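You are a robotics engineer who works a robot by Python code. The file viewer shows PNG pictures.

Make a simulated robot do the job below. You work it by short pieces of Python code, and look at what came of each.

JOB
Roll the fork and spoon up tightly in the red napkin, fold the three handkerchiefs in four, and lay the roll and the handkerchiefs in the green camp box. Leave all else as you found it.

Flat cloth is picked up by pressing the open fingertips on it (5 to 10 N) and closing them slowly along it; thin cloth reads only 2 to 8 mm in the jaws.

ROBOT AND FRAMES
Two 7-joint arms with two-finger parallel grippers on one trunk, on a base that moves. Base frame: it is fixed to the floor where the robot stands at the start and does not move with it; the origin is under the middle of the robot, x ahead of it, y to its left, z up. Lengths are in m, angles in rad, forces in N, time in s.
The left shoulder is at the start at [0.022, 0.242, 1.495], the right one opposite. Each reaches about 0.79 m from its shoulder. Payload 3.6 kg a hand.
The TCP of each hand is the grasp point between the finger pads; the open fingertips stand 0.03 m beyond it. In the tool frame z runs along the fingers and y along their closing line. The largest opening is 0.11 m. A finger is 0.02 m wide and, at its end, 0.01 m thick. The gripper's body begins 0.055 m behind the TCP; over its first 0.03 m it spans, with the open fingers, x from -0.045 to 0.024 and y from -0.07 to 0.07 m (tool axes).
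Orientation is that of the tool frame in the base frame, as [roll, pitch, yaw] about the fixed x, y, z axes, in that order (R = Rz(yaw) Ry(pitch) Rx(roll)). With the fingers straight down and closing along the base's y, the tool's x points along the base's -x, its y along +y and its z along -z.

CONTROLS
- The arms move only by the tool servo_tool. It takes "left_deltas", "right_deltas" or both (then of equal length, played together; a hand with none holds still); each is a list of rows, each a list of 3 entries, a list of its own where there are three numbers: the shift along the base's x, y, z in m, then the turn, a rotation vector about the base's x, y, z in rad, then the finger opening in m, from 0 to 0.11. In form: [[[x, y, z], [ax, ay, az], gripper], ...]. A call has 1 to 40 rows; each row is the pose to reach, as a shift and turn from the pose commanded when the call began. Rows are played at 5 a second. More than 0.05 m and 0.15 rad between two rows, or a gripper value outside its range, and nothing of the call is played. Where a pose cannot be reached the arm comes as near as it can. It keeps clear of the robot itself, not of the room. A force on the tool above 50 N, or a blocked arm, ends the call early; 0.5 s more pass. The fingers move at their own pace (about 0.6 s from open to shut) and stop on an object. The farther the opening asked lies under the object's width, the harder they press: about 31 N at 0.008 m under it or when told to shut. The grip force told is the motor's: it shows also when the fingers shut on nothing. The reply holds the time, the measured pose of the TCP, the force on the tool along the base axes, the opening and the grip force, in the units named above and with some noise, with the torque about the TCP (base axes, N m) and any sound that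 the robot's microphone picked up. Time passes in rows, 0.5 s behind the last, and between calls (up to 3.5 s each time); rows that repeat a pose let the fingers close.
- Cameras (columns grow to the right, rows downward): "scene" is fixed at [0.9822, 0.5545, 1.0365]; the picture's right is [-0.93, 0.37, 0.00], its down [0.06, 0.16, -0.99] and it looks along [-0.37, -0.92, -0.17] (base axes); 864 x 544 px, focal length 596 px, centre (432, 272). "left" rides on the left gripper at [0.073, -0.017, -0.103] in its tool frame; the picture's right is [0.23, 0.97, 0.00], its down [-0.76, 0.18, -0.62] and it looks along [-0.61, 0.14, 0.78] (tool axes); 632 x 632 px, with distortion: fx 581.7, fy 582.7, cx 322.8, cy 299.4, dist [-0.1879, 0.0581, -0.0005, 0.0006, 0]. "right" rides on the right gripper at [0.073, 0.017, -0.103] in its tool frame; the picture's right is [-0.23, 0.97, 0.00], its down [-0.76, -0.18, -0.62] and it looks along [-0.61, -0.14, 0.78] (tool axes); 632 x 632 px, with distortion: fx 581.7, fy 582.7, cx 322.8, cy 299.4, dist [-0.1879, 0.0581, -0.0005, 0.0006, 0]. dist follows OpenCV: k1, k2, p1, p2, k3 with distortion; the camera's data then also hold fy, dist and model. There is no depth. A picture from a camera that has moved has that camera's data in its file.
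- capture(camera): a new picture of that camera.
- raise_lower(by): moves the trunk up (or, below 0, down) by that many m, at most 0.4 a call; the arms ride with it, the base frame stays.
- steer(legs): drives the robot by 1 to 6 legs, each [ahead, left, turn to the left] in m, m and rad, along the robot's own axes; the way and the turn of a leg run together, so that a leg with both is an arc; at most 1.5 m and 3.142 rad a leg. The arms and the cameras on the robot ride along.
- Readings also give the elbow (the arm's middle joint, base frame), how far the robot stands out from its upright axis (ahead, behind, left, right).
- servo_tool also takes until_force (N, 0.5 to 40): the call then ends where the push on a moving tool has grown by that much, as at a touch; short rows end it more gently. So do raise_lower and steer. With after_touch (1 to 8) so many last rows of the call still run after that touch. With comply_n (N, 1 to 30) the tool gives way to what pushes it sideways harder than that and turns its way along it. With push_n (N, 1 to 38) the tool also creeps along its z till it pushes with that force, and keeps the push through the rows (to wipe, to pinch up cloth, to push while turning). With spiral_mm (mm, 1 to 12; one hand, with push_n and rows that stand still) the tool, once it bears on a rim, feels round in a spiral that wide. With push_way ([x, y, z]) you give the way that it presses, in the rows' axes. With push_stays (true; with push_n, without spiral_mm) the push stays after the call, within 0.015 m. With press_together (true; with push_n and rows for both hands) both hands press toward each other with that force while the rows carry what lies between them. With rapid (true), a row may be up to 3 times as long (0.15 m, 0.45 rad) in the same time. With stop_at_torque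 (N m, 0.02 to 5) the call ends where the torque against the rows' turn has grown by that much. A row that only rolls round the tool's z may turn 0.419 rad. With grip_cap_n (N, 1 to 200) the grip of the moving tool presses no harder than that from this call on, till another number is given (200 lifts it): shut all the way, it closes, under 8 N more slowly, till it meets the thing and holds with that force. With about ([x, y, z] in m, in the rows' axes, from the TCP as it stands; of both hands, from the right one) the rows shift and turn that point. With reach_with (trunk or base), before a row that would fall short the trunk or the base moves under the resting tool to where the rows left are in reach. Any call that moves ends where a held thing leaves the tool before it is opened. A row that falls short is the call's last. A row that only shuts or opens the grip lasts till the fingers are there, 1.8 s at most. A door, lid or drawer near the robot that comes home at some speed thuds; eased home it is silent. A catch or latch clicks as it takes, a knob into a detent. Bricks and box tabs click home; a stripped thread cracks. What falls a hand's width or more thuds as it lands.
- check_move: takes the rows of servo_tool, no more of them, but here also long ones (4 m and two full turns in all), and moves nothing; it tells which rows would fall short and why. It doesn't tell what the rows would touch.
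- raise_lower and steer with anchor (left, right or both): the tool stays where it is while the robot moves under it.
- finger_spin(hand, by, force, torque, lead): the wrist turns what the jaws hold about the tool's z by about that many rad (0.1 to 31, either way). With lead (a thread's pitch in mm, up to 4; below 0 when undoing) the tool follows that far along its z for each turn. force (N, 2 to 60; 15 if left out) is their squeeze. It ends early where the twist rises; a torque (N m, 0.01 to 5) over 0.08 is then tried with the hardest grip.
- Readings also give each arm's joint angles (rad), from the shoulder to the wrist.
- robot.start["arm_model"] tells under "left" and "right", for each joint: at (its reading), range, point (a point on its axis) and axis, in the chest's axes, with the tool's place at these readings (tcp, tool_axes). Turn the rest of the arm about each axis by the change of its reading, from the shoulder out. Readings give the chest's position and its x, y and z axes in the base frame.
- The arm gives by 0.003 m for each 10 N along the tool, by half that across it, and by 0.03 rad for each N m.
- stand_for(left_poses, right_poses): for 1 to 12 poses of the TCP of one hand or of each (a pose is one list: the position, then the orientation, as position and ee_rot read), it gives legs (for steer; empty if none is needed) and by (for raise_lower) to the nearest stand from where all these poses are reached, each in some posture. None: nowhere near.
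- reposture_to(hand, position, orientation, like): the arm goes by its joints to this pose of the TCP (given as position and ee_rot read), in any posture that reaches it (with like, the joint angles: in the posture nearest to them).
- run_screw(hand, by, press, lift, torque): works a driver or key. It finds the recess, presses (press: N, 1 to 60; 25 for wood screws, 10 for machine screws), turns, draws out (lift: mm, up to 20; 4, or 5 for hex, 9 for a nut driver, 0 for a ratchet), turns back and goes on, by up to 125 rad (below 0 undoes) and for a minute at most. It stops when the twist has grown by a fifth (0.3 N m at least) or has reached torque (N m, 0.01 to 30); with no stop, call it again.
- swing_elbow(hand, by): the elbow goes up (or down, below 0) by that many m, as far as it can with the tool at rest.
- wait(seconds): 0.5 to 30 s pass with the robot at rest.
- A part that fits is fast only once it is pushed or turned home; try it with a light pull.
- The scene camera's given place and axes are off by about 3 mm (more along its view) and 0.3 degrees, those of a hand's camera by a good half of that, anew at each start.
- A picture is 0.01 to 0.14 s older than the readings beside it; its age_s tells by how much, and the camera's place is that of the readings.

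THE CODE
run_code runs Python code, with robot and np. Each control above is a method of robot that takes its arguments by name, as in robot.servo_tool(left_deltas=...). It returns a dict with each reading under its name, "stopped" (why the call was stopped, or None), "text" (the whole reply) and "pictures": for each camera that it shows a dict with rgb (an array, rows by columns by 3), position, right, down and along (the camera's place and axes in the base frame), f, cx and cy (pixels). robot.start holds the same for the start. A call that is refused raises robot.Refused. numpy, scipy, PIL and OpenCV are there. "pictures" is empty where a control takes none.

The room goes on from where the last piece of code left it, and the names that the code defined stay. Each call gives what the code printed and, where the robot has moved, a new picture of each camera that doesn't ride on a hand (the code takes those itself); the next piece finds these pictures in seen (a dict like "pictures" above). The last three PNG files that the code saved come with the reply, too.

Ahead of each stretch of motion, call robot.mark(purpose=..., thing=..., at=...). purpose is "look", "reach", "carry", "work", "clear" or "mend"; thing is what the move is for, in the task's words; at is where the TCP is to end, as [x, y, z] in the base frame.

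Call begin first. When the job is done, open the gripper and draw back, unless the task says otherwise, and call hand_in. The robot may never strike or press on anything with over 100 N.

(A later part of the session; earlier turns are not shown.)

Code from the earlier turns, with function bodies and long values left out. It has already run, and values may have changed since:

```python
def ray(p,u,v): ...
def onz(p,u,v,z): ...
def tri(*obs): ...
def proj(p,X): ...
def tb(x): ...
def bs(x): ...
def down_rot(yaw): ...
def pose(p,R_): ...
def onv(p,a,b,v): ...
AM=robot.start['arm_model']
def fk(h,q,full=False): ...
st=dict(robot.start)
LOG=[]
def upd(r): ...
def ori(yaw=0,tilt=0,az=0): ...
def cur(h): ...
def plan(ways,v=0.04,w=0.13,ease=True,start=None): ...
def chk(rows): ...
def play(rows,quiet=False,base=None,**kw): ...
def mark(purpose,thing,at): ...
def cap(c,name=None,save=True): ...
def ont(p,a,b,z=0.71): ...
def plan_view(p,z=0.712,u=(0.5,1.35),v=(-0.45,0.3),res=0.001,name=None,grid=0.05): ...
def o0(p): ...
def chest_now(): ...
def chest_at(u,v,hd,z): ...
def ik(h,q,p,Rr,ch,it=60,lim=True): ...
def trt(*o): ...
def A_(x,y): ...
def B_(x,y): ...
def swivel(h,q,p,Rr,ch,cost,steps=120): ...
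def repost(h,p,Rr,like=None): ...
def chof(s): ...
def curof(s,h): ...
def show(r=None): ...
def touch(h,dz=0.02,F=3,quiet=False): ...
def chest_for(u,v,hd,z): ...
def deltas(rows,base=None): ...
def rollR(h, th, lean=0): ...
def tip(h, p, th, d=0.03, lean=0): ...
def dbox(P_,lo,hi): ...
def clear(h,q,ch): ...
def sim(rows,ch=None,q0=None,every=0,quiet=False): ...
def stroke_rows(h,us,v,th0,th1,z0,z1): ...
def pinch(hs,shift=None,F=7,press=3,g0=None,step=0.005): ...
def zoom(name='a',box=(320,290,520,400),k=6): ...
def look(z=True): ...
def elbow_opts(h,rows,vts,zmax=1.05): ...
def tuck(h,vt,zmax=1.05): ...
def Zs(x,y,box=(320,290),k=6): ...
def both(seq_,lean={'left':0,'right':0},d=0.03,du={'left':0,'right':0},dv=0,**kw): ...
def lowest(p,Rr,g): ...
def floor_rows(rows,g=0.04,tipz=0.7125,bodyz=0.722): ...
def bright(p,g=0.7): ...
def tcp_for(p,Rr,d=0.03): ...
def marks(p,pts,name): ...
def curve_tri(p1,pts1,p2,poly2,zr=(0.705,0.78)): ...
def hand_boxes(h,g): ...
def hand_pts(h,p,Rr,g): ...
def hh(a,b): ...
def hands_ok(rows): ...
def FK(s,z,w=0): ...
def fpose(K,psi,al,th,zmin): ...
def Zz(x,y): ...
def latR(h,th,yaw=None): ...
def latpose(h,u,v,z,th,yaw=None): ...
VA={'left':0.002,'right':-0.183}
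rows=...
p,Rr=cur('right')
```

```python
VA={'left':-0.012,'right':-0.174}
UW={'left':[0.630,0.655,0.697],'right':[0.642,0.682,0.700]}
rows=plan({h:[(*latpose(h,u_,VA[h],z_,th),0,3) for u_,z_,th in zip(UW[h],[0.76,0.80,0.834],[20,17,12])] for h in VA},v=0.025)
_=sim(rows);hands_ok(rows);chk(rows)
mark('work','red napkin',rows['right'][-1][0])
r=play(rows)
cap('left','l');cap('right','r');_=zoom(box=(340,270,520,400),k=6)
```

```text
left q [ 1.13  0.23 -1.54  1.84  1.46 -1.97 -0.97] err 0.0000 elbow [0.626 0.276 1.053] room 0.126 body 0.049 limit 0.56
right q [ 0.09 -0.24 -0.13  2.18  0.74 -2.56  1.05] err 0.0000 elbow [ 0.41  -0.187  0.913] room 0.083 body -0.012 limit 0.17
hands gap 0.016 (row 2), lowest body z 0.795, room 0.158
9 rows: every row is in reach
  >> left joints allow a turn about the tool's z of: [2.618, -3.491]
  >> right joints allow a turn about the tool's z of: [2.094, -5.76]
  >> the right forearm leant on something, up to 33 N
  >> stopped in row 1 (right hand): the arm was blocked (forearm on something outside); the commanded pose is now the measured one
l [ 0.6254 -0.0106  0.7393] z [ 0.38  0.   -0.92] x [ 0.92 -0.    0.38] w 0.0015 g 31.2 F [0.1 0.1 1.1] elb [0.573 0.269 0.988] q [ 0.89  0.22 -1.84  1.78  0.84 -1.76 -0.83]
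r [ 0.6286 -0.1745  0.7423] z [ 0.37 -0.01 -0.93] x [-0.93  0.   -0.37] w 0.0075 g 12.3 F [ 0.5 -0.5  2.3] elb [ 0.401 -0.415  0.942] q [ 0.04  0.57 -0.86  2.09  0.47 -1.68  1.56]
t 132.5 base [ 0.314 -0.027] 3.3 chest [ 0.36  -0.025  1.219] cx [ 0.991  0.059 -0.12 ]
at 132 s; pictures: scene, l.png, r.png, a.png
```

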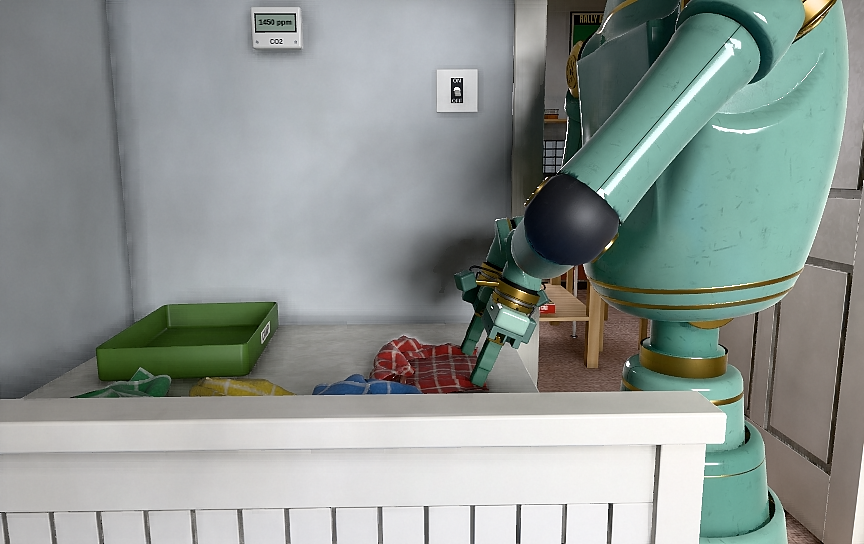

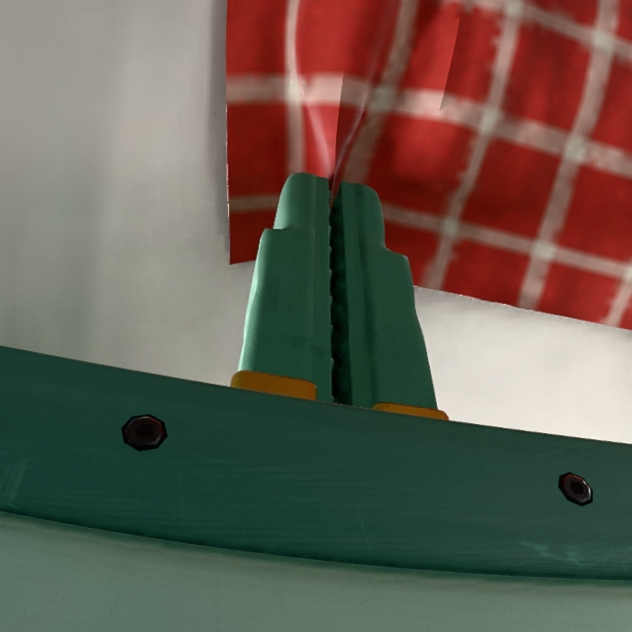

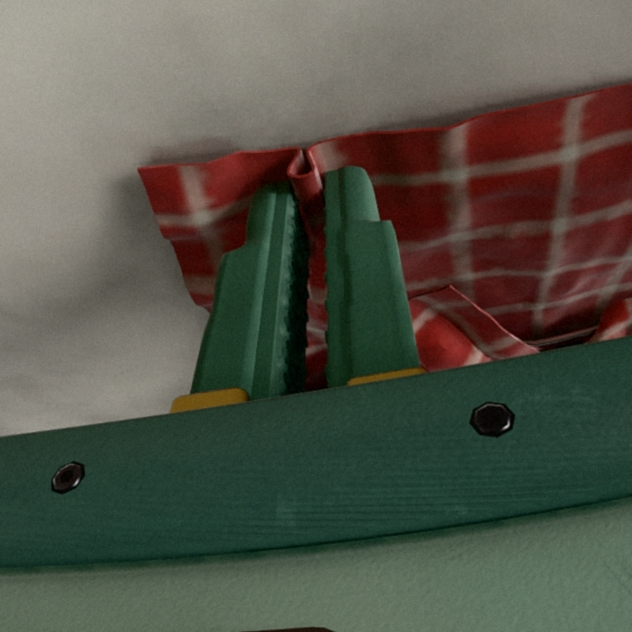

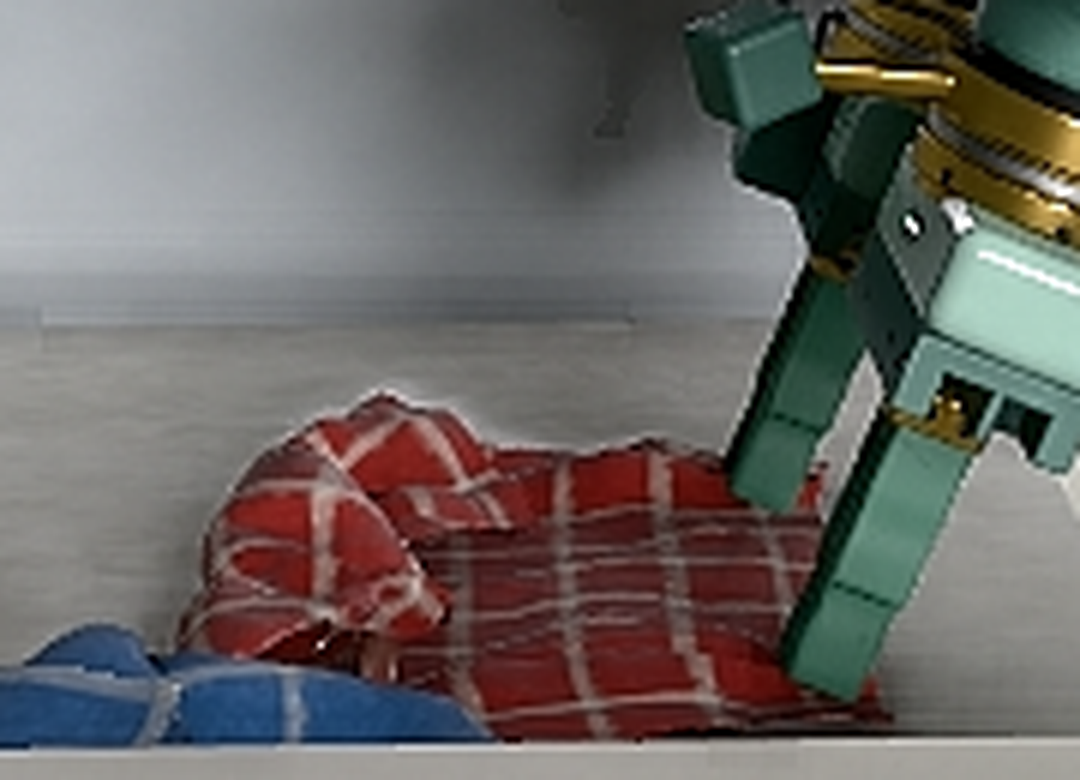

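```python
print(np.round(clear('right',st['right_joint angles'],chest_now()),3))
print([ (s_['t'],np.round(clear('right',s_['right_joint angles'],chof(s_))[1],3)) for s_ in LOG if clear('right',s_['right_joint angles'],chof(s_))[1]<0.05])
for ths in ([20,17,12],[24,26,26],[26,32,35]):
    rows=plan({h:[(*latpose(h,u_,VA[h],z_,th),0,3) for u_,z_,th in zip(UW[h],[0.76,0.80,0.834],ths)] for h in VA},v=0.025)
    print(ths);elbow_opts('right',rows,[-0.39,-0.375,-0.36,-0.34])
```

```text
[-0.022  0.097]
[(36.0, np.float64(0.041)), (52.0, np.float64(0.046)), (57.8, np.float64(0.037)), (71.8, np.float64(0.029)), (73.6, np.float64(0.047)), (75.2, np.float64(0.047)), (76.2, np.float64(0.047)), (78.6, np.float64(0.05)), (80.5, np.float64(0.048)), (83.4, np.float64(0.048)), (90.7, np.float64(0.048)), (93.0, np.float64(0.048)), (98.9, np.float64(0.046)), (102.7, np.float64(0.043)), (106.4, np.float64(0.035))]
[20, 17, 12]
-0.39 dz -0.011 [ 0.367 -0.391  0.931] [0.012 0.094] -> right q [ 0.17  0.09 -0.33  2.18  1.15 -2.67  1.53] err 0.0001 elbow [ 0.438 -0.283  0.907] room 0.009 body 0.075 limit 0.19
-0.375 dz -0.016 [ 0.35  -0.374  0.926] [0.032 0.09 ] -> right q [ 0.13 -0.03 -0.25  2.18  1.02 -2.66  1.37] err 0.0000 elbow [ 0.425 -0.247  0.906] room 0.034 body 0.044 limit 0.20
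-0.36 dz -0.018 [ 0.337 -0.36   0.924] [0.048 0.084] -> right q [ 0.11 -0.1  -0.21  2.18  0.92 -2.63  1.26] err 0.0000 elbow [ 0.418 -0.226  0.907] room 0.050 body 0.025 limit 0.23
-0.34 dz -0.021 [ 0.321 -0.339  0.921] [0.069 0.074] -> right q [ 0.1  -0.19 -0.15  2.18  0.8  -2.58  1.12] err 0.0000 elbow [ 0.412 -0.201  0.911] room 0.072 body 0.001 limit 0.21
[24, 26, 26]
-0.39 dz -0.011 [ 0.367 -0.391  0.931] [0.012 0.094] -> right q [ 0.09  0.31 -0.51  2.3   0.75 -2.17  1.4 ] err 0.0000 elbow [ 0.414 -0.346  0.915] room 0.001 body 0.090 limit 0.21
-0.375 dz -0.016 [ 0.35  -0.374  0.926] [0.032 0.09 ] -> right q [ 0.04  0.22 -0.44  2.3   0.69 -2.17  1.29] err 0.0000 elbow [ 0.398 -0.321  0.909] room 0.028 body 0.085 limit 0.21
-0.36 dz -0.018 [ 0.337 -0.36   0.924] [0.048 0.084] -> right q [ 0.01  0.15 -0.39  2.3   0.64 -2.16  1.2 ] err 0.0000 elbow [ 0.388 -0.302  0.906] room 0.047 body 0.076 limit 0.21
-0.34 dz -0.021 [ 0.321 -0.339  0.921] [0.069 0.074] -> right q [-0.03  0.07 -0.34  2.3   0.57 -2.13  1.09] err 0.0000 elbow [ 0.376 -0.277  0.904] room 0.070 body 0.055 limit 0.21
[26, 32, 35]
-0.39 dz -0.011 [ 0.367 -0.391  0.931] [0.012 0.094] -> right q [ 0.03  0.42 -0.61  2.35  0.48 -1.92  1.39] err 0.0002 elbow [ 0.398 -0.377  0.924] room -0.002 body 0.086 limit 0.17
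-0.375 dz -0.016 [ 0.35  -0.374  0.926] [0.032 0.09 ] -> right q [-0.02  0.34 -0.54  2.35  0.44 -1.9   1.28] err 0.0002 elbow [ 0.382 -0.356  0.917] room 0.022 body 0.082 limit 0.17
-0.36 dz -0.018 [ 0.337 -0.36   0.924] [0.048 0.084] -> right q [-0.06  0.28 -0.49  2.35  0.41 -1.88  1.2 ] err 0.0002 elbow [ 0.37  -0.34   0.914] room 0.039 body 0.077 limit 0.17
-0.34 dz -0.021 [ 0.321 -0.339  0.921] [0.069 0.074] -> right q [-0.1   0.2  -0.44  2.35  0.37 -1.85  1.09] err 0.0002 elbow [ 0.356 -0.318  0.91 ] room 0.061 body 0.067 limit 0.17
at 132 s; pictures: none, as the robot has not moved
```

```python
def safe(rows,body=0.03,room=0.02,lim=0.14,gap=0.01,quiet=False):
    sim(rows,quiet=quiet);ok=True
    for h,(e,rm,bd,lm) in sim.info.items():
        if e>0.002 or rm<room or bd<body or lm<lim: ok=False;print('NOT SAFE',h,sim.info[h])
    if hands_ok(rows)<gap: ok=False;print('NOT SAFE hands')
    return ok
def go(rows,purpose=None,thing=None,chk_={},**kw):
    if not safe(rows,**chk_): return None
    if purpose: mark(purpose,thing,rows['right' if 'right' in rows else 'left'][-1][0])
    return play(rows,**kw)
mark('mend','right elbow off the door frame',cur('right')[0])
r=upd(robot.swing_elbow(hand='right',by=-0.021));show(r)
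rows=plan({h:[(*latpose(h,u_,VA[h],z_,th),0,3) for u_,z_,th in zip(UW[h],[0.76,0.80,0.834],[23,24,24])] for h in VA},v=0.025)
r=go(rows,'work','red napkin')
cap('left','l');cap('right','r');_=zoom(box=(340,270,520,400),k=6)
```

```text
l [ 0.6256 -0.0103  0.7393] z [ 0.38  0.   -0.92] x [ 0.92 -0.    0.38] w 0.0015 g 31.3 F [ 0.3 -0.3  1.1] elb [0.573 0.269 0.988] q [ 0.89  0.22 -1.84  1.79  0.84 -1.76 -0.83]
r [ 0.6286 -0.1734  0.7425] z [ 0.37 -0.   -0.93] x [-0.93  0.   -0.37] w 0.0075 g 11.4 F [0.3 0.  0.7] elb [ 0.341 -0.365  0.924] q [-0.16  0.36 -0.58  2.09  0.37 -1.64  1.25]
t 133.3 base [ 0.314 -0.027] 3.3 chest [ 0.36  -0.025  1.219] cx [ 0.991  0.059 -0.12 ]
left q [ 1.09  0.24 -1.61  1.96  1.22 -2.03 -0.84] err 0.0000 elbow [0.616 0.278 1.039] room 0.125 body 0.043 limit 0.52
right q [ 0.03  0.15 -0.39  2.29  0.71 -2.23  1.24] err 0.0000 elbow [ 0.396 -0.3    0.905] room 0.043 body 0.078 limit 0.22
hands gap 0.016 (row 2), lowest body z 0.794, room 0.158
  >> left joints allow a turn about the tool's z of: [2.269, -3.665]
  >> right joints allow a turn about the tool's z of: [0.524, -5.236]
l [ 0.6939 -0.0122  0.8657] z [ 0.41 -0.   -0.91] x [ 0.91 -0.    0.41] w 0.0015 g 31.3 F [ 0.1 -0.3  0. ] elb [0.617 0.277 1.039] q [ 1.08  0.24 -1.61  1.96  1.22 -2.04 -0.84]
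r [ 0.6966 -0.1743  0.8647] z [ 0.41 -0.   -0.91] x [-0.91  0.   -0.41] w 0.0075 g 12.2 F [ 0.2 -0.  -0.2] elb [ 0.393 -0.298  0.905] q [ 0.02  0.14 -0.38  2.29  0.69 -2.22  1.23]
t 135.6 base [ 0.314 -0.027] 3.3 chest [ 0.36  -0.025  1.219] cx [ 0.991  0.059 -0.12 ]
at 136 s; pictures: scene, l.png, r.png, a.png
```

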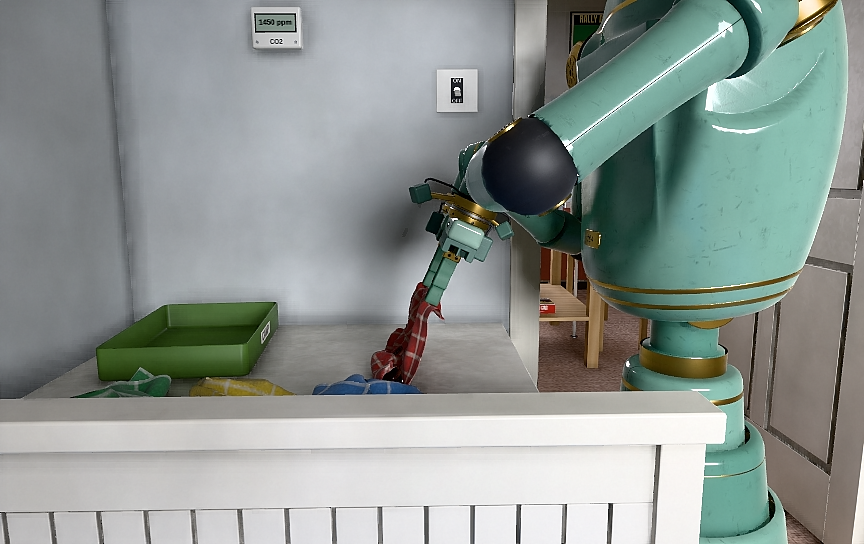

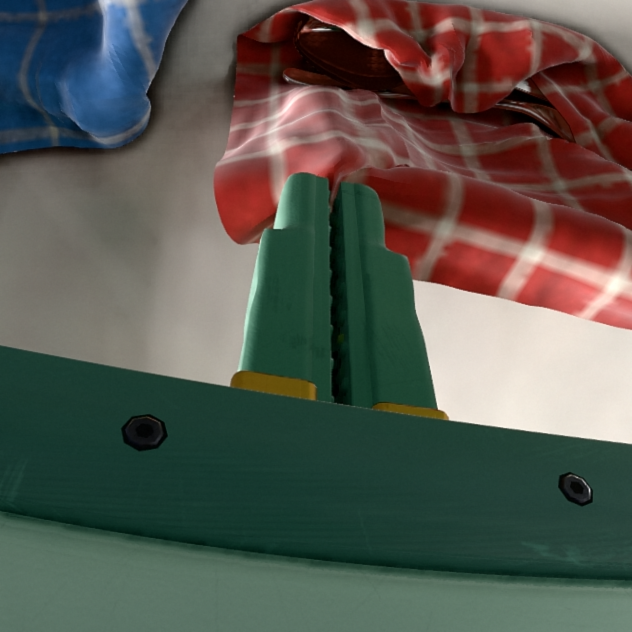

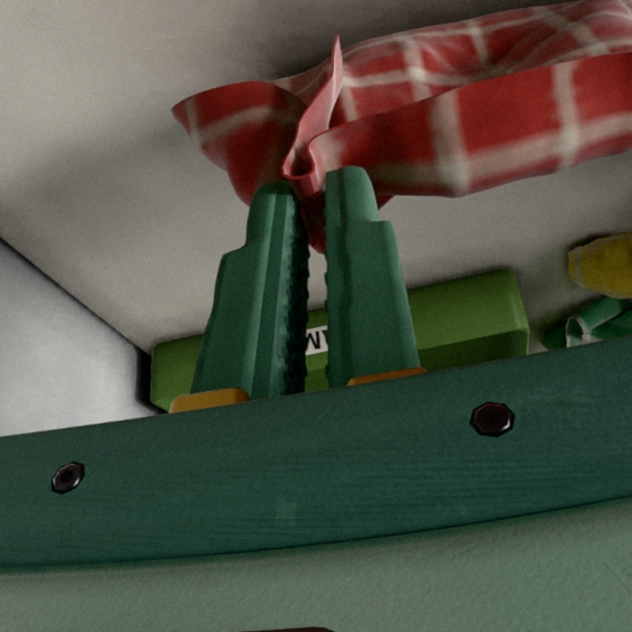

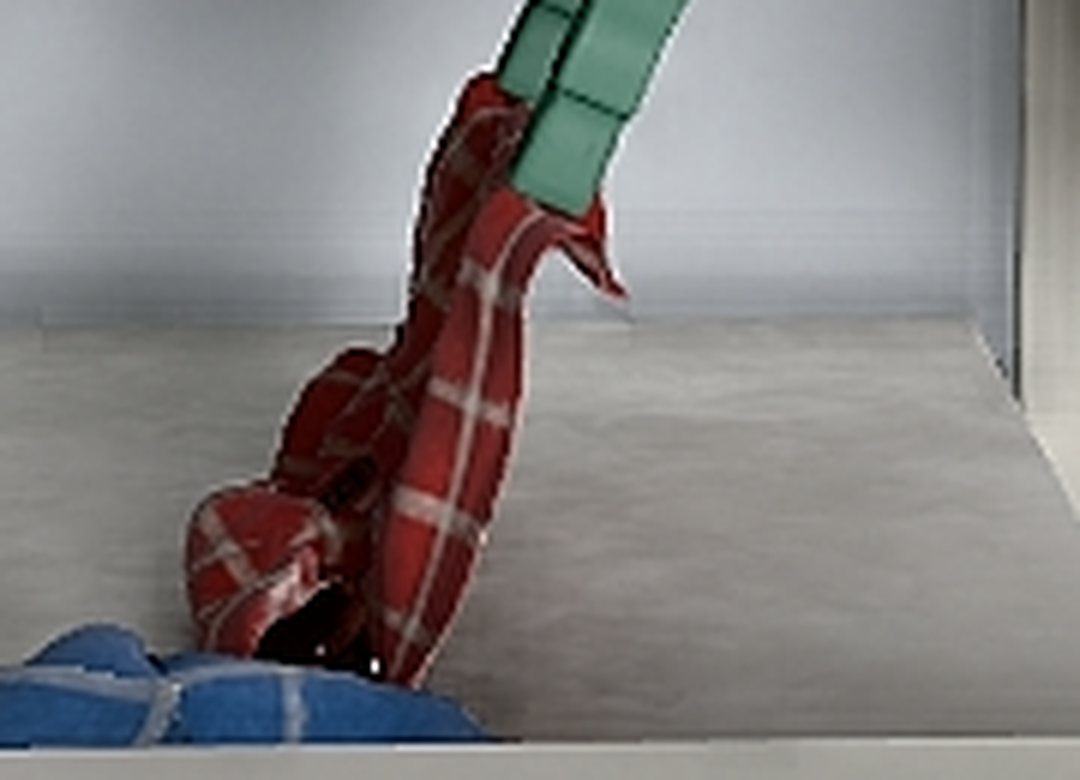

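```python
seq_=[(0.752,0.840,21),(0.808,0.818,17),(0.846,0.775,14),(0.855,0.738,12),(0.852,0.720,12)]
rows=plan({h:[(*latpose(h,u_,VA[h],z_,th),0,2) for u_,z_,th in seq_] for h in VA},v=0.025)
r=go(rows,'work','red napkin')
cap('left','l');cap('right','r');_=zoom(box=(310,290,470,400),k=7)
```

```text
left q [ 1.07 -0.09 -1.45  0.77  1.2  -1.33 -1.84] err 0.0001 elbow [0.621 0.176 1.041] room 0.181 body 0.096 limit 0.31
right q [ 0.54  0.11 -0.39  1.29  0.71 -1.75  0.94] err 0.0001 elbow [ 0.547 -0.28   0.944] room 0.053 body 0.069 limit 0.27
hands gap 0.016 (row 0), lowest body z 0.798, room 0.167
  >> left joints allow a turn about the tool's z of: [1.047, -5.061]
  >> right joints allow a turn about the tool's z of: [1.745, -4.363]
l [ 0.8556 -0.0122  0.751 ] z [ 0.21  0.   -0.98] x [0.98 0.   0.21] w 0.0015 g 31.0 F [ 0.  -0.3  0.4] elb [0.622 0.176 1.041] q [ 1.07 -0.09 -1.45  0.78  1.19 -1.33 -1.83]
r [ 0.8555 -0.174   0.7512] z [ 0.2   0.   -0.98] x [-0.98 -0.   -0.2 ] w 0.0075 g 12.0 F [-0.1  0.1  0.3] elb [ 0.546 -0.278  0.943] q [ 0.54  0.1  -0.38  1.3   0.71 -1.76  0.93]
t 139.0 base [ 0.314 -0.027] 3.3 chest [ 0.361 -0.025  1.219] cx [ 0.991  0.059 -0.121]
at 139 s; pictures: scene, l.png, r.png, a.png
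```

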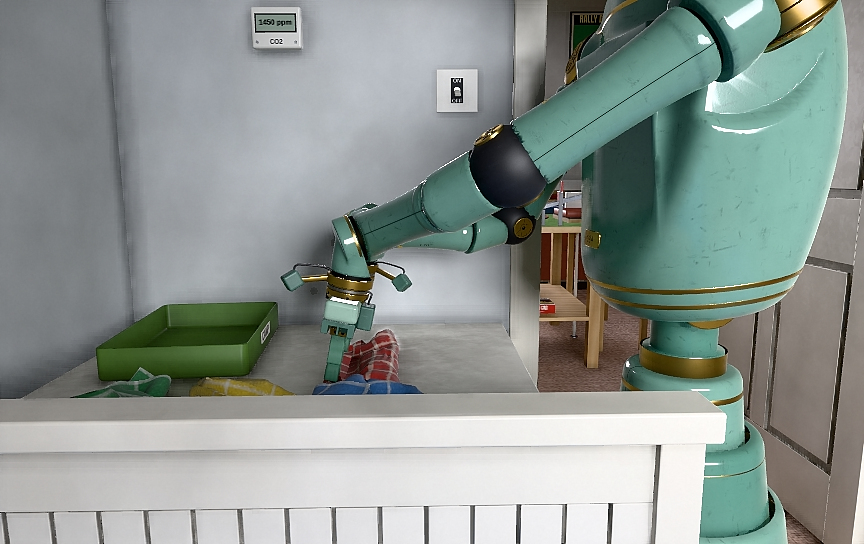

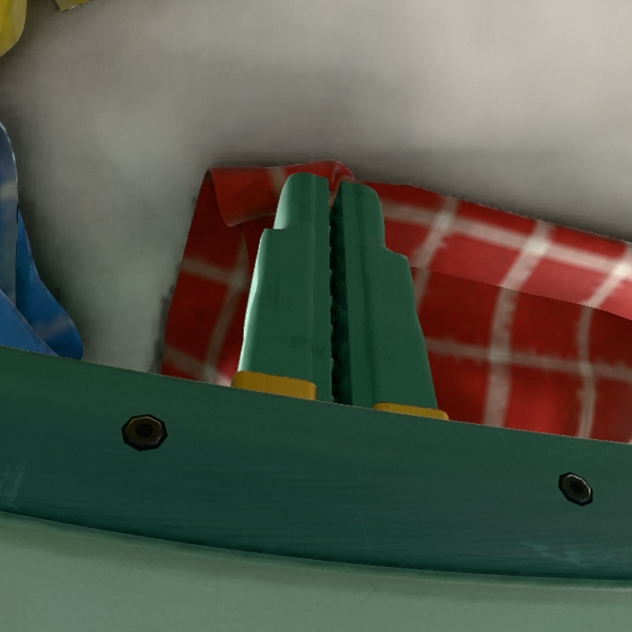

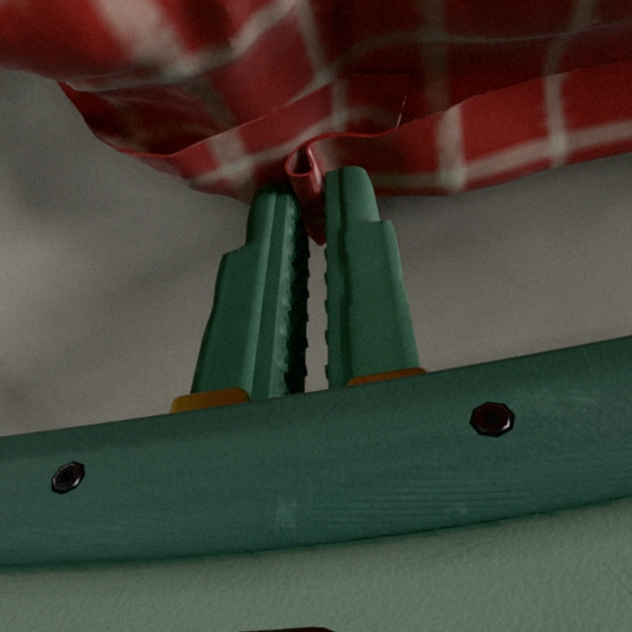

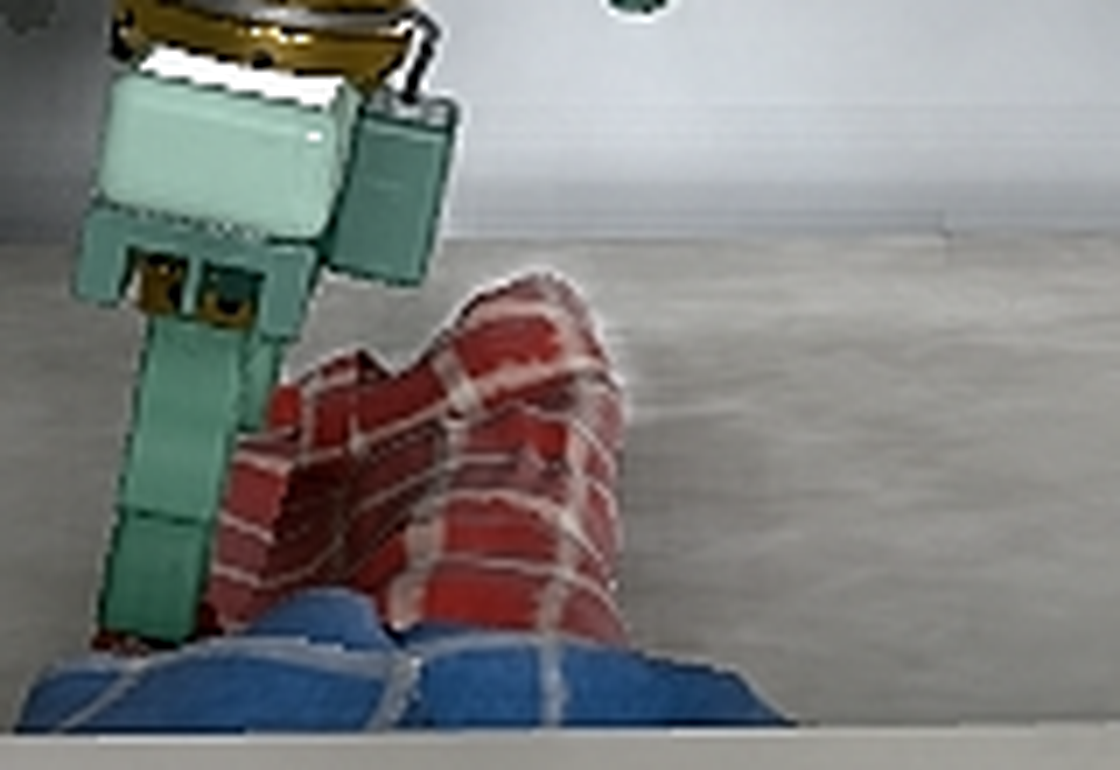

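```python
VV={'left':-0.030,'right':-0.158}
rows=plan({h:[(*latpose(h,0.852,VA[h],0.718,12),0.014,1),(*latpose(h,0.853,VA[h],0.7165,13),0.022,1),(*latpose(h,0.885,VA[h],0.7155,24),0.024,3),(*latpose(h,0.905,VA[h],0.716,31),0.024,2),(*latpose(h,0.90,VA[h],0.76,28),0.03,2)] for h in VA},v=0.025)
r=go(rows,'clear','red napkin')
cap('left','l');cap('right','r');_=zoom(box=(290,290,450,400),k=7)
```

```text
left q [ 1.12 -0.01 -1.51  0.96  0.94 -1.25 -1.65] err 0.0001 elbow [0.63  0.2   1.049] room 0.156 body 0.094 limit 0.31
right q [ 0.53  0.16 -0.43  1.42  0.54 -1.53  0.92] err 0.0001 elbow [ 0.543 -0.294  0.942] room 0.036 body 0.103 limit 0.51
hands gap 0.016 (row 3), lowest body z 0.771, room 0.167
  >> left joints allow a turn about the tool's z of: [1.396, -4.189]
  >> right joints allow a turn about the tool's z of: [1.571, -5.061]
l [ 0.8952 -0.0121  0.7912] z [ 0.47 -0.   -0.88] x [ 0.88 -0.    0.47] w 0.0306 g 0.1 F [ 0.5  0.1 -0.1] elb [0.629 0.2   1.048] q [ 1.11 -0.01 -1.5   0.96  0.94 -1.25 -1.66]
r [ 0.895  -0.1743  0.791 ] z [ 0.47 -0.01 -0.88] x [-0.88 -0.   -0.47] w 0.0304 g 0.0 F [0.2 0.2 0. ] elb [ 0.543 -0.297  0.943] q [ 0.53  0.17 -0.45  1.42  0.54 -1.53  0.94]
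t 141.3 base [ 0.314 -0.027] 3.3 chest [ 0.361 -0.025  1.218] cx [ 0.991  0.059 -0.121]
at 141 s; pictures: scene, l.png, r.png, a.png
```

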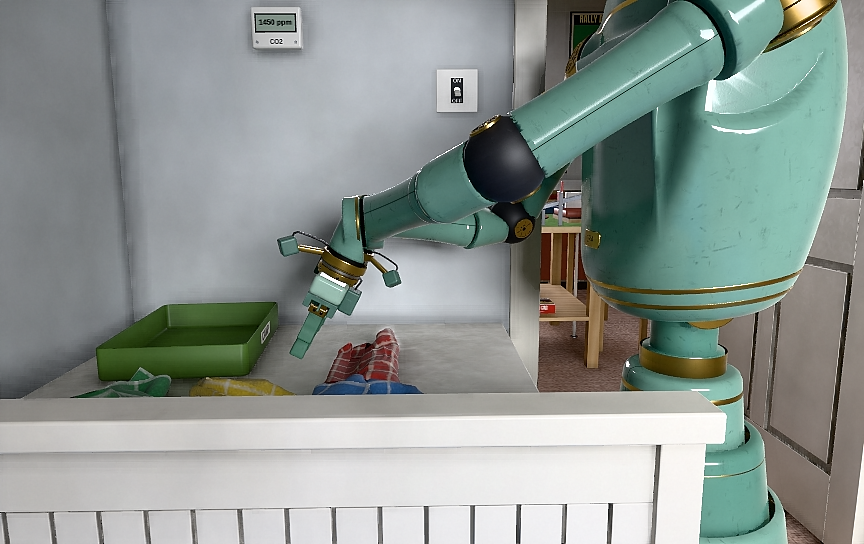

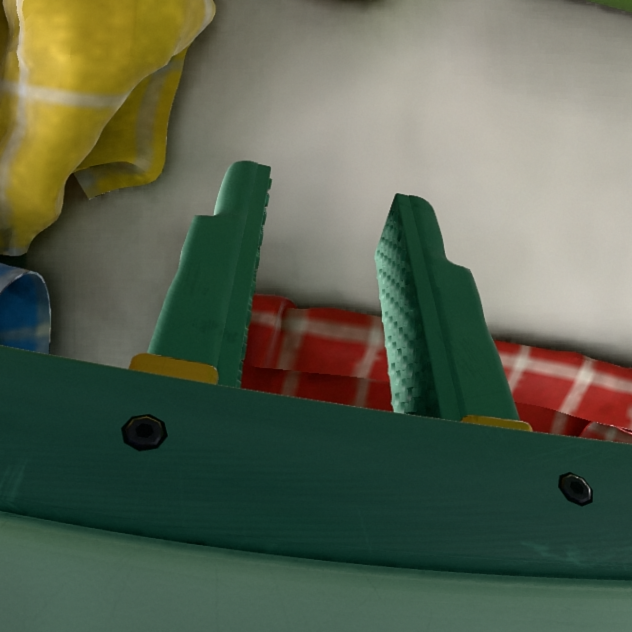

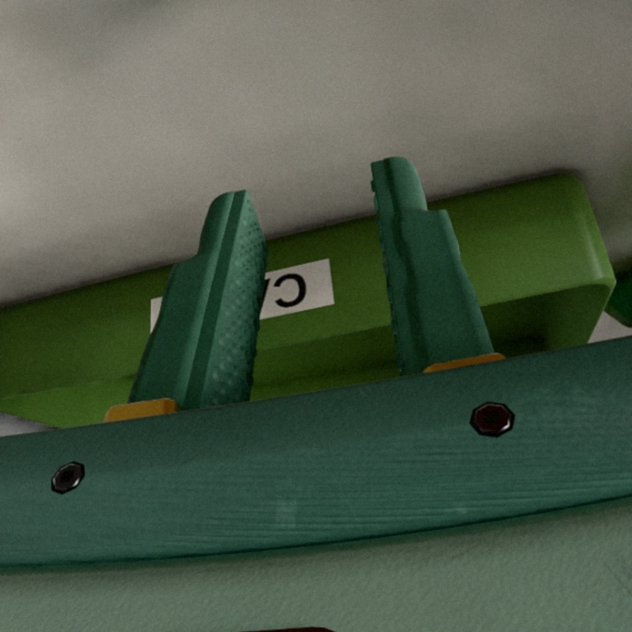

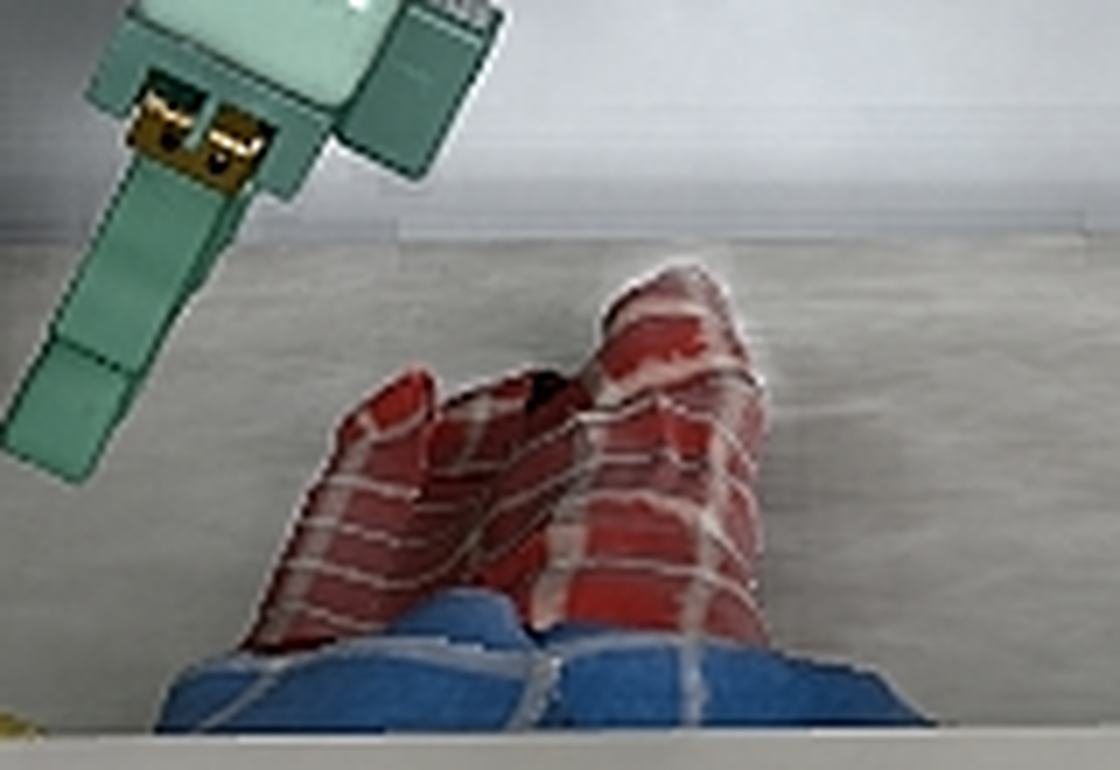

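```python
VV={'left':-0.028,'right':-0.160}
rows=plan({'left':[([0.84,0.0,0.825],ori(-135,12,0),0.06),(*tip('left',[0.795,VV['left'],0.79],3),0.085)],
           'right':[([0.84,-0.185,0.825],ori(45,12,0),0.06),(*tip('right',[0.795,VV['right'],0.79],3),0.085)]},w=0.145)
r=go(rows,'reach','red napkin',chk_=dict(gap=0.004))
cap('left','l');cap('right','r');_=zoom(box=(290,290,450,400),k=7)
```

```text
left q [ 0.97 -0.01 -1.19  1.21  1.35 -1.92  0.05] err 0.0000 elbow [0.609 0.203 1.02 ] room 0.160 body 0.107 limit 0.40
right q [ 0.61  0.33 -0.66  1.64  1.32 -2.24 -0.05] err 0.0000 elbow [ 0.561 -0.338  0.961] room -0.003 body 0.117 limit 0.60
NOT SAFE right (np.float64(0.0), np.float64(-0.003), np.float64(0.117), np.float64(0.6))
hands gap 0.023 (row 0), lowest body z 0.831, room 0.140
at 141 s; pictures: l.png, r.png, a.png
```

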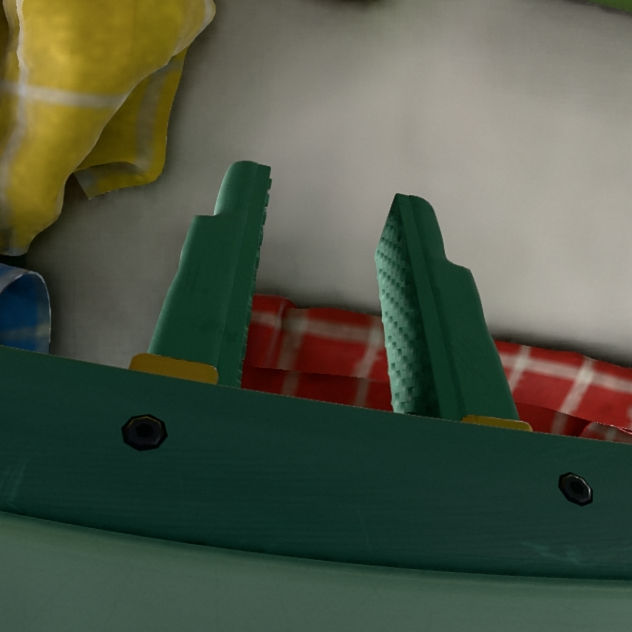

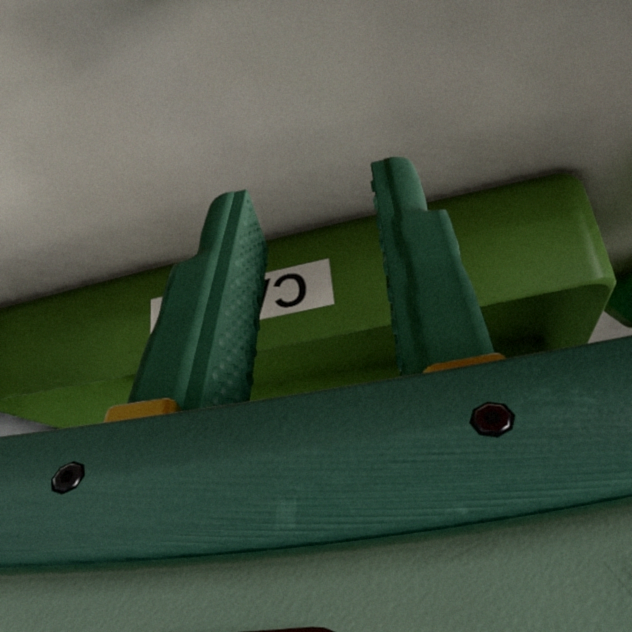

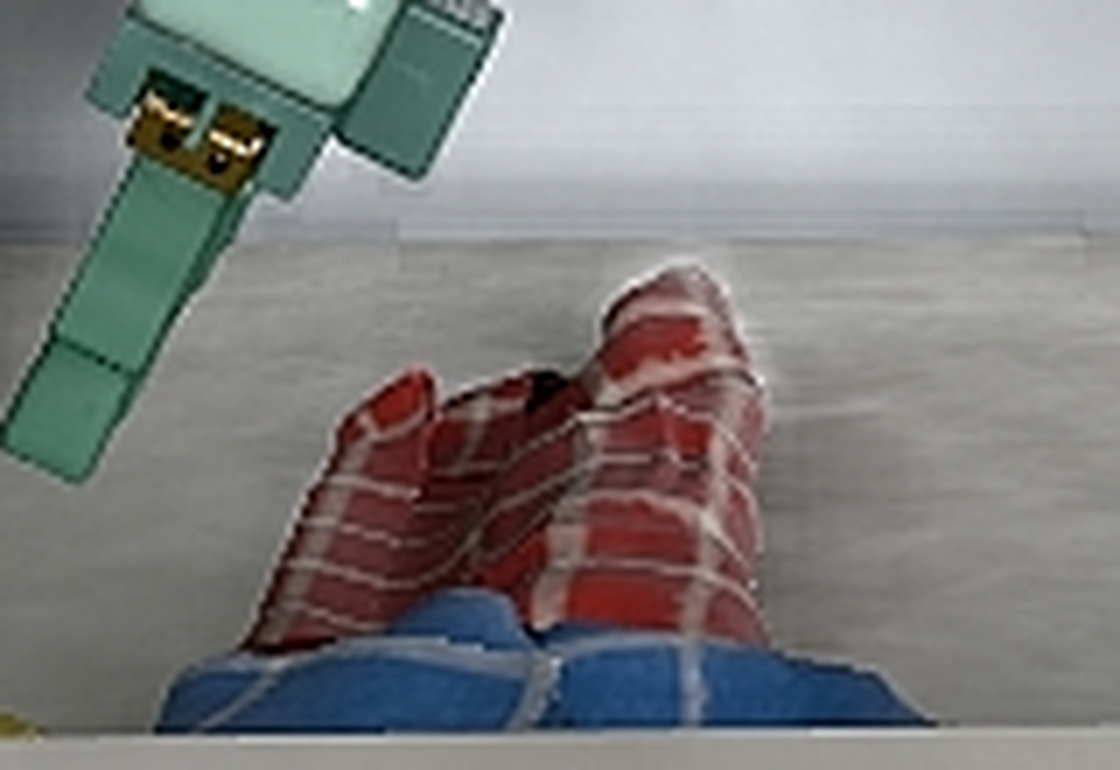

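```python
def postures(h,p,Rr,ch=None,q0=None,steps=70,dq=0.07):
    ch=ch or chest_now();out=[];seeds=[q0 if q0 is not None else st[h+'_joint angles']]
    for s0 in seeds:
        q=np.array(s0,float);c0=cur(h) if q0 is None else None
        if c0 is not None:
            for p_,r_,_g in plan({h:[(p,Rr,0)]})[h]: q,e,el=ik(h,q,p_,r_,ch,it=25)
        q,e,el=ik(h,q,p,Rr,ch)
        if e<1e-3: out.append((q,el))
        for sg in(1,-1):
            qq=q.copy();prev=None
            for _ in range(steps):
                tcp,Rm,pts,axs=fk(h,qq,True);J=np.vstack([np.cross(axs,tcp-pts).T,0.3*axs.T]);n=np.linalg.svd(J)[2][-1]
                if prev is None:n=n*sg
                elif n@prev<0:n=-n
                prev=n;q2_,e,el=ik(h,qq+dq*n,p,Rr,ch,it=20)
                if e>1e-3 or np.linalg.norm(q2_-qq)<0.02:break
                qq=q2_;out.append((qq,el))
    return out
def best_q(h,p,Rr,after=None,ch=None,q0=None,verbose=True):
    ch=ch or chest_now();best=None;rg=np.array(AM[h]['range'])
    rw=plan({h:after},start={h:(p,Rr)},w=0.2,v=0.045) if after else None
    for q,el in postures(h,p,Rr,ch,q0):
        a,b=clear(h,q,ch);l=np.minimum(q-rg[:,0],rg[:,1]-q).min();e=0
        if min(a,b)<0.015: continue
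        if rw: sim(rw,ch,{h:q},quiet=True);e,a2,b2,l2=sim.info[h];a=min(a,a2);b=min(b,b2);l=min(l,l2)
        sc=min(a,b-0.01,(l-0.1)*0.4,0.07)-10*max(0,e-0.001)-0.004*np.abs(q-np.array(st[h+'_joint angles'])).sum()
        if best is None or sc>best[0]: best=(sc,q,el,a,b,l,e)
    if verbose: print('best',None if best is None else (best[1].round(2),best[2].round(3),np.round(best[3:],3)))
    return None if best is None else best[1]
pR,RR=tip('right',[0.795,VV['right'],0.79],3)
after=[(*tip('right',[u_,VV['right'],z_],th),0) for u_,z_,th in [(0.785,0.713,0),(0.77,0.79,0),(0.80,0.75,15),(0.87,0.725,30)]]
qb=best_q('right',pR,RR,after)
mark('reach','red napkin',pR)
r=repost('right',pR,RR,qb)
rows=plan({'left':[([0.84,0.01,0.825],ori(-135,12,0),0.06),(*tip('left',[0.795,VV['left'],0.79],3),0.085)],'right':[(None,None,0.06),(None,None,0.085)]},w=0.145)
r=go(rows,chk_=dict(gap=0.004))
cap('left','l');cap('right','r');_=zoom(box=(290,290,450,400),k=7)
```

```text
best (array([ 0.42, -0.13, -0.12,  1.64,  0.83, -2.44, -0.45]), array([ 0.51 , -0.213,  0.93 ]), array([0.033, 0.04 , 0.23 , 0.   ]))
l [ 0.895  -0.0123  0.791 ] z [ 0.47 -0.   -0.88] x [ 0.88 -0.    0.47] w 0.0306 g 0.1 F [ 0.2 -0.2  0.1] elb [0.629 0.2   1.048] q [ 1.11 -0.01 -1.5   0.96  0.94 -1.25 -1.66]
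r [ 0.7934 -0.16    0.8195] z [ 0.05 -0.   -1.  ] x [ 0. -1.  0.] w 0.0304 g 0.0 F [-0.3 -0.   0.1] elb [ 0.51  -0.211  0.931] q [ 0.42 -0.14 -0.12  1.63  0.82 -2.44 -0.47]
t 143.3 base [ 0.314 -0.027] 3.3 chest [ 0.36  -0.025  1.219] cx [ 0.991  0.059 -0.12 ]
left q [ 0.98 -0.   -1.2   1.21  1.36 -1.91  0.05] err 0.0000 elbow [0.61  0.204 1.022] room 0.162 body 0.107 limit 0.40
right q [ 0.42 -0.14 -0.12  1.63  0.82 -2.43 -0.47] err 0.0000 elbow [ 0.51  -0.211  0.931] room 0.090 body 0.052 limit 0.26
hands gap 0.034 (row 0), lowest body z 0.831, room 0.154
  >> left joints allow a turn about the tool's z of: [2.967, -3.142]
  >> right joints allow a turn about the tool's z of: [0.175, -2.967]
l [ 0.7933 -0.0279  0.8194] z [ 0.05 -0.   -1.  ] x [-0.01  1.   -0.  ] w 0.0847 g 0.0 F [0.2 0.2 0.3] elb [0.613 0.206 1.025] q [ 1.    0.   -1.22  1.21  1.38 -1.9   0.06]
r [ 0.7934 -0.1595  0.8192] z [ 0.05 -0.   -1.  ] x [ 0. -1.  0.] w 0.0855 g 0.1 F [-0.2 -0.2  0.3] elb [ 0.51  -0.211  0.93 ] q [ 0.42 -0.14 -0.12  1.64  0.82 -2.44 -0.47]
t 146.2 base [ 0.314 -0.027] 3.3 chest [ 0.361 -0.025  1.218] cx [ 0.991  0.059 -0.121]
at 146 s; pictures: scene, l.png, r.png, a.png
```

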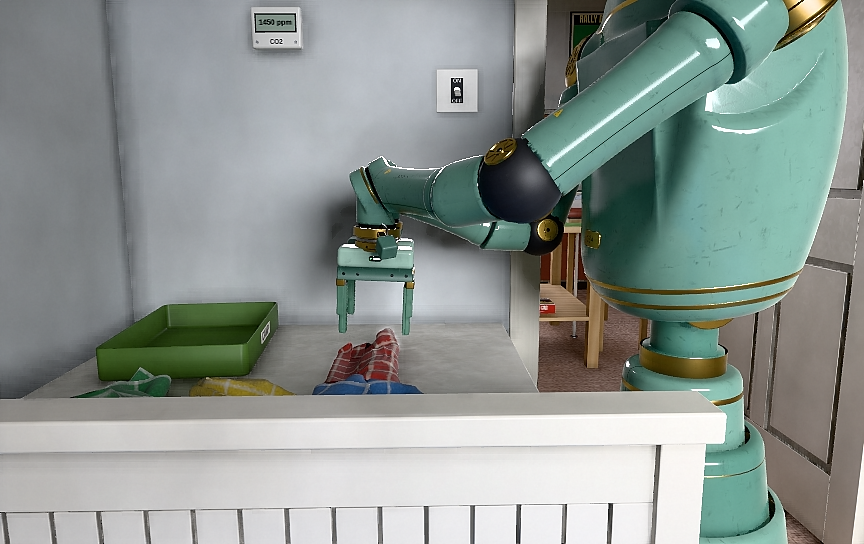

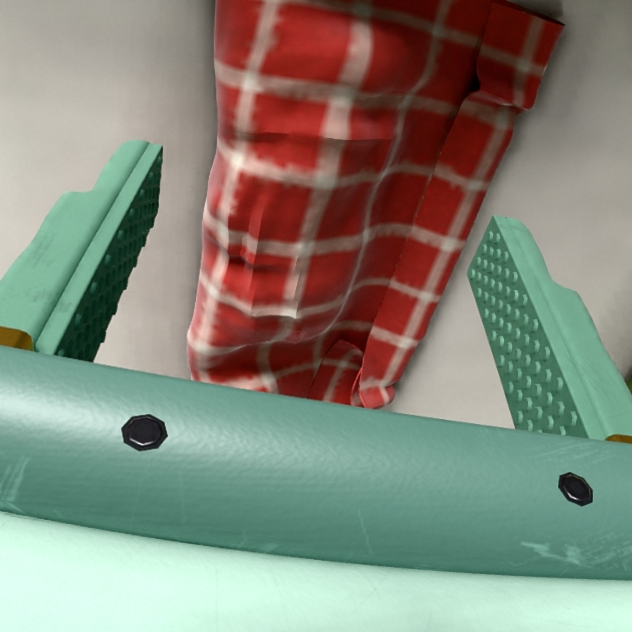

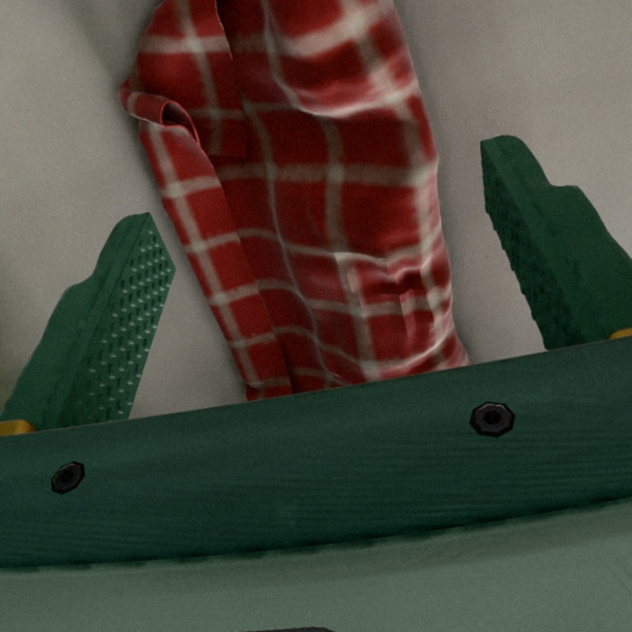

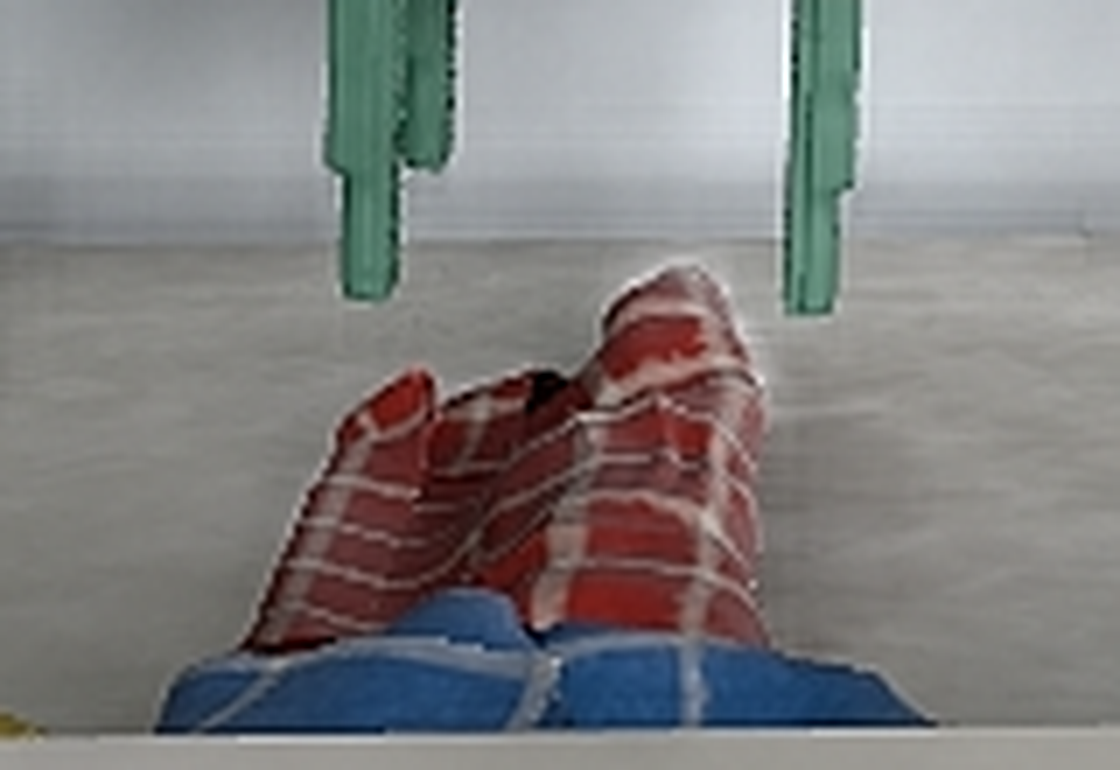

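```python
print(cur('left'),cur('right'))
```

```text
(array([ 0.79332476, -0.02794127,  0.8194    ]), Rotation.from_matrix(array([[-0.00599612,  0.99880107,  0.04858464],
                            [ 0.99998002,  0.0060862 , -0.00170635],
                            [-0.002     ,  0.04857344, -0.99881761]]))) (array([ 0.79341841, -0.15954249,  0.8192    ]), Rotation.from_matrix(array([[ 0.00358881, -0.99871367,  0.05057792],
                            [-0.99999156, -0.00368537, -0.00181594],
                            [ 0.002     , -0.05057097, -0.99871847]])))
at 146 s; pictures: none, as the robot has not moved
```

```python
cap('left','l'); cap('right','r'); cap('scene','s')
```

```text
at 146 s; pictures: l.png, r.png, s.png
```

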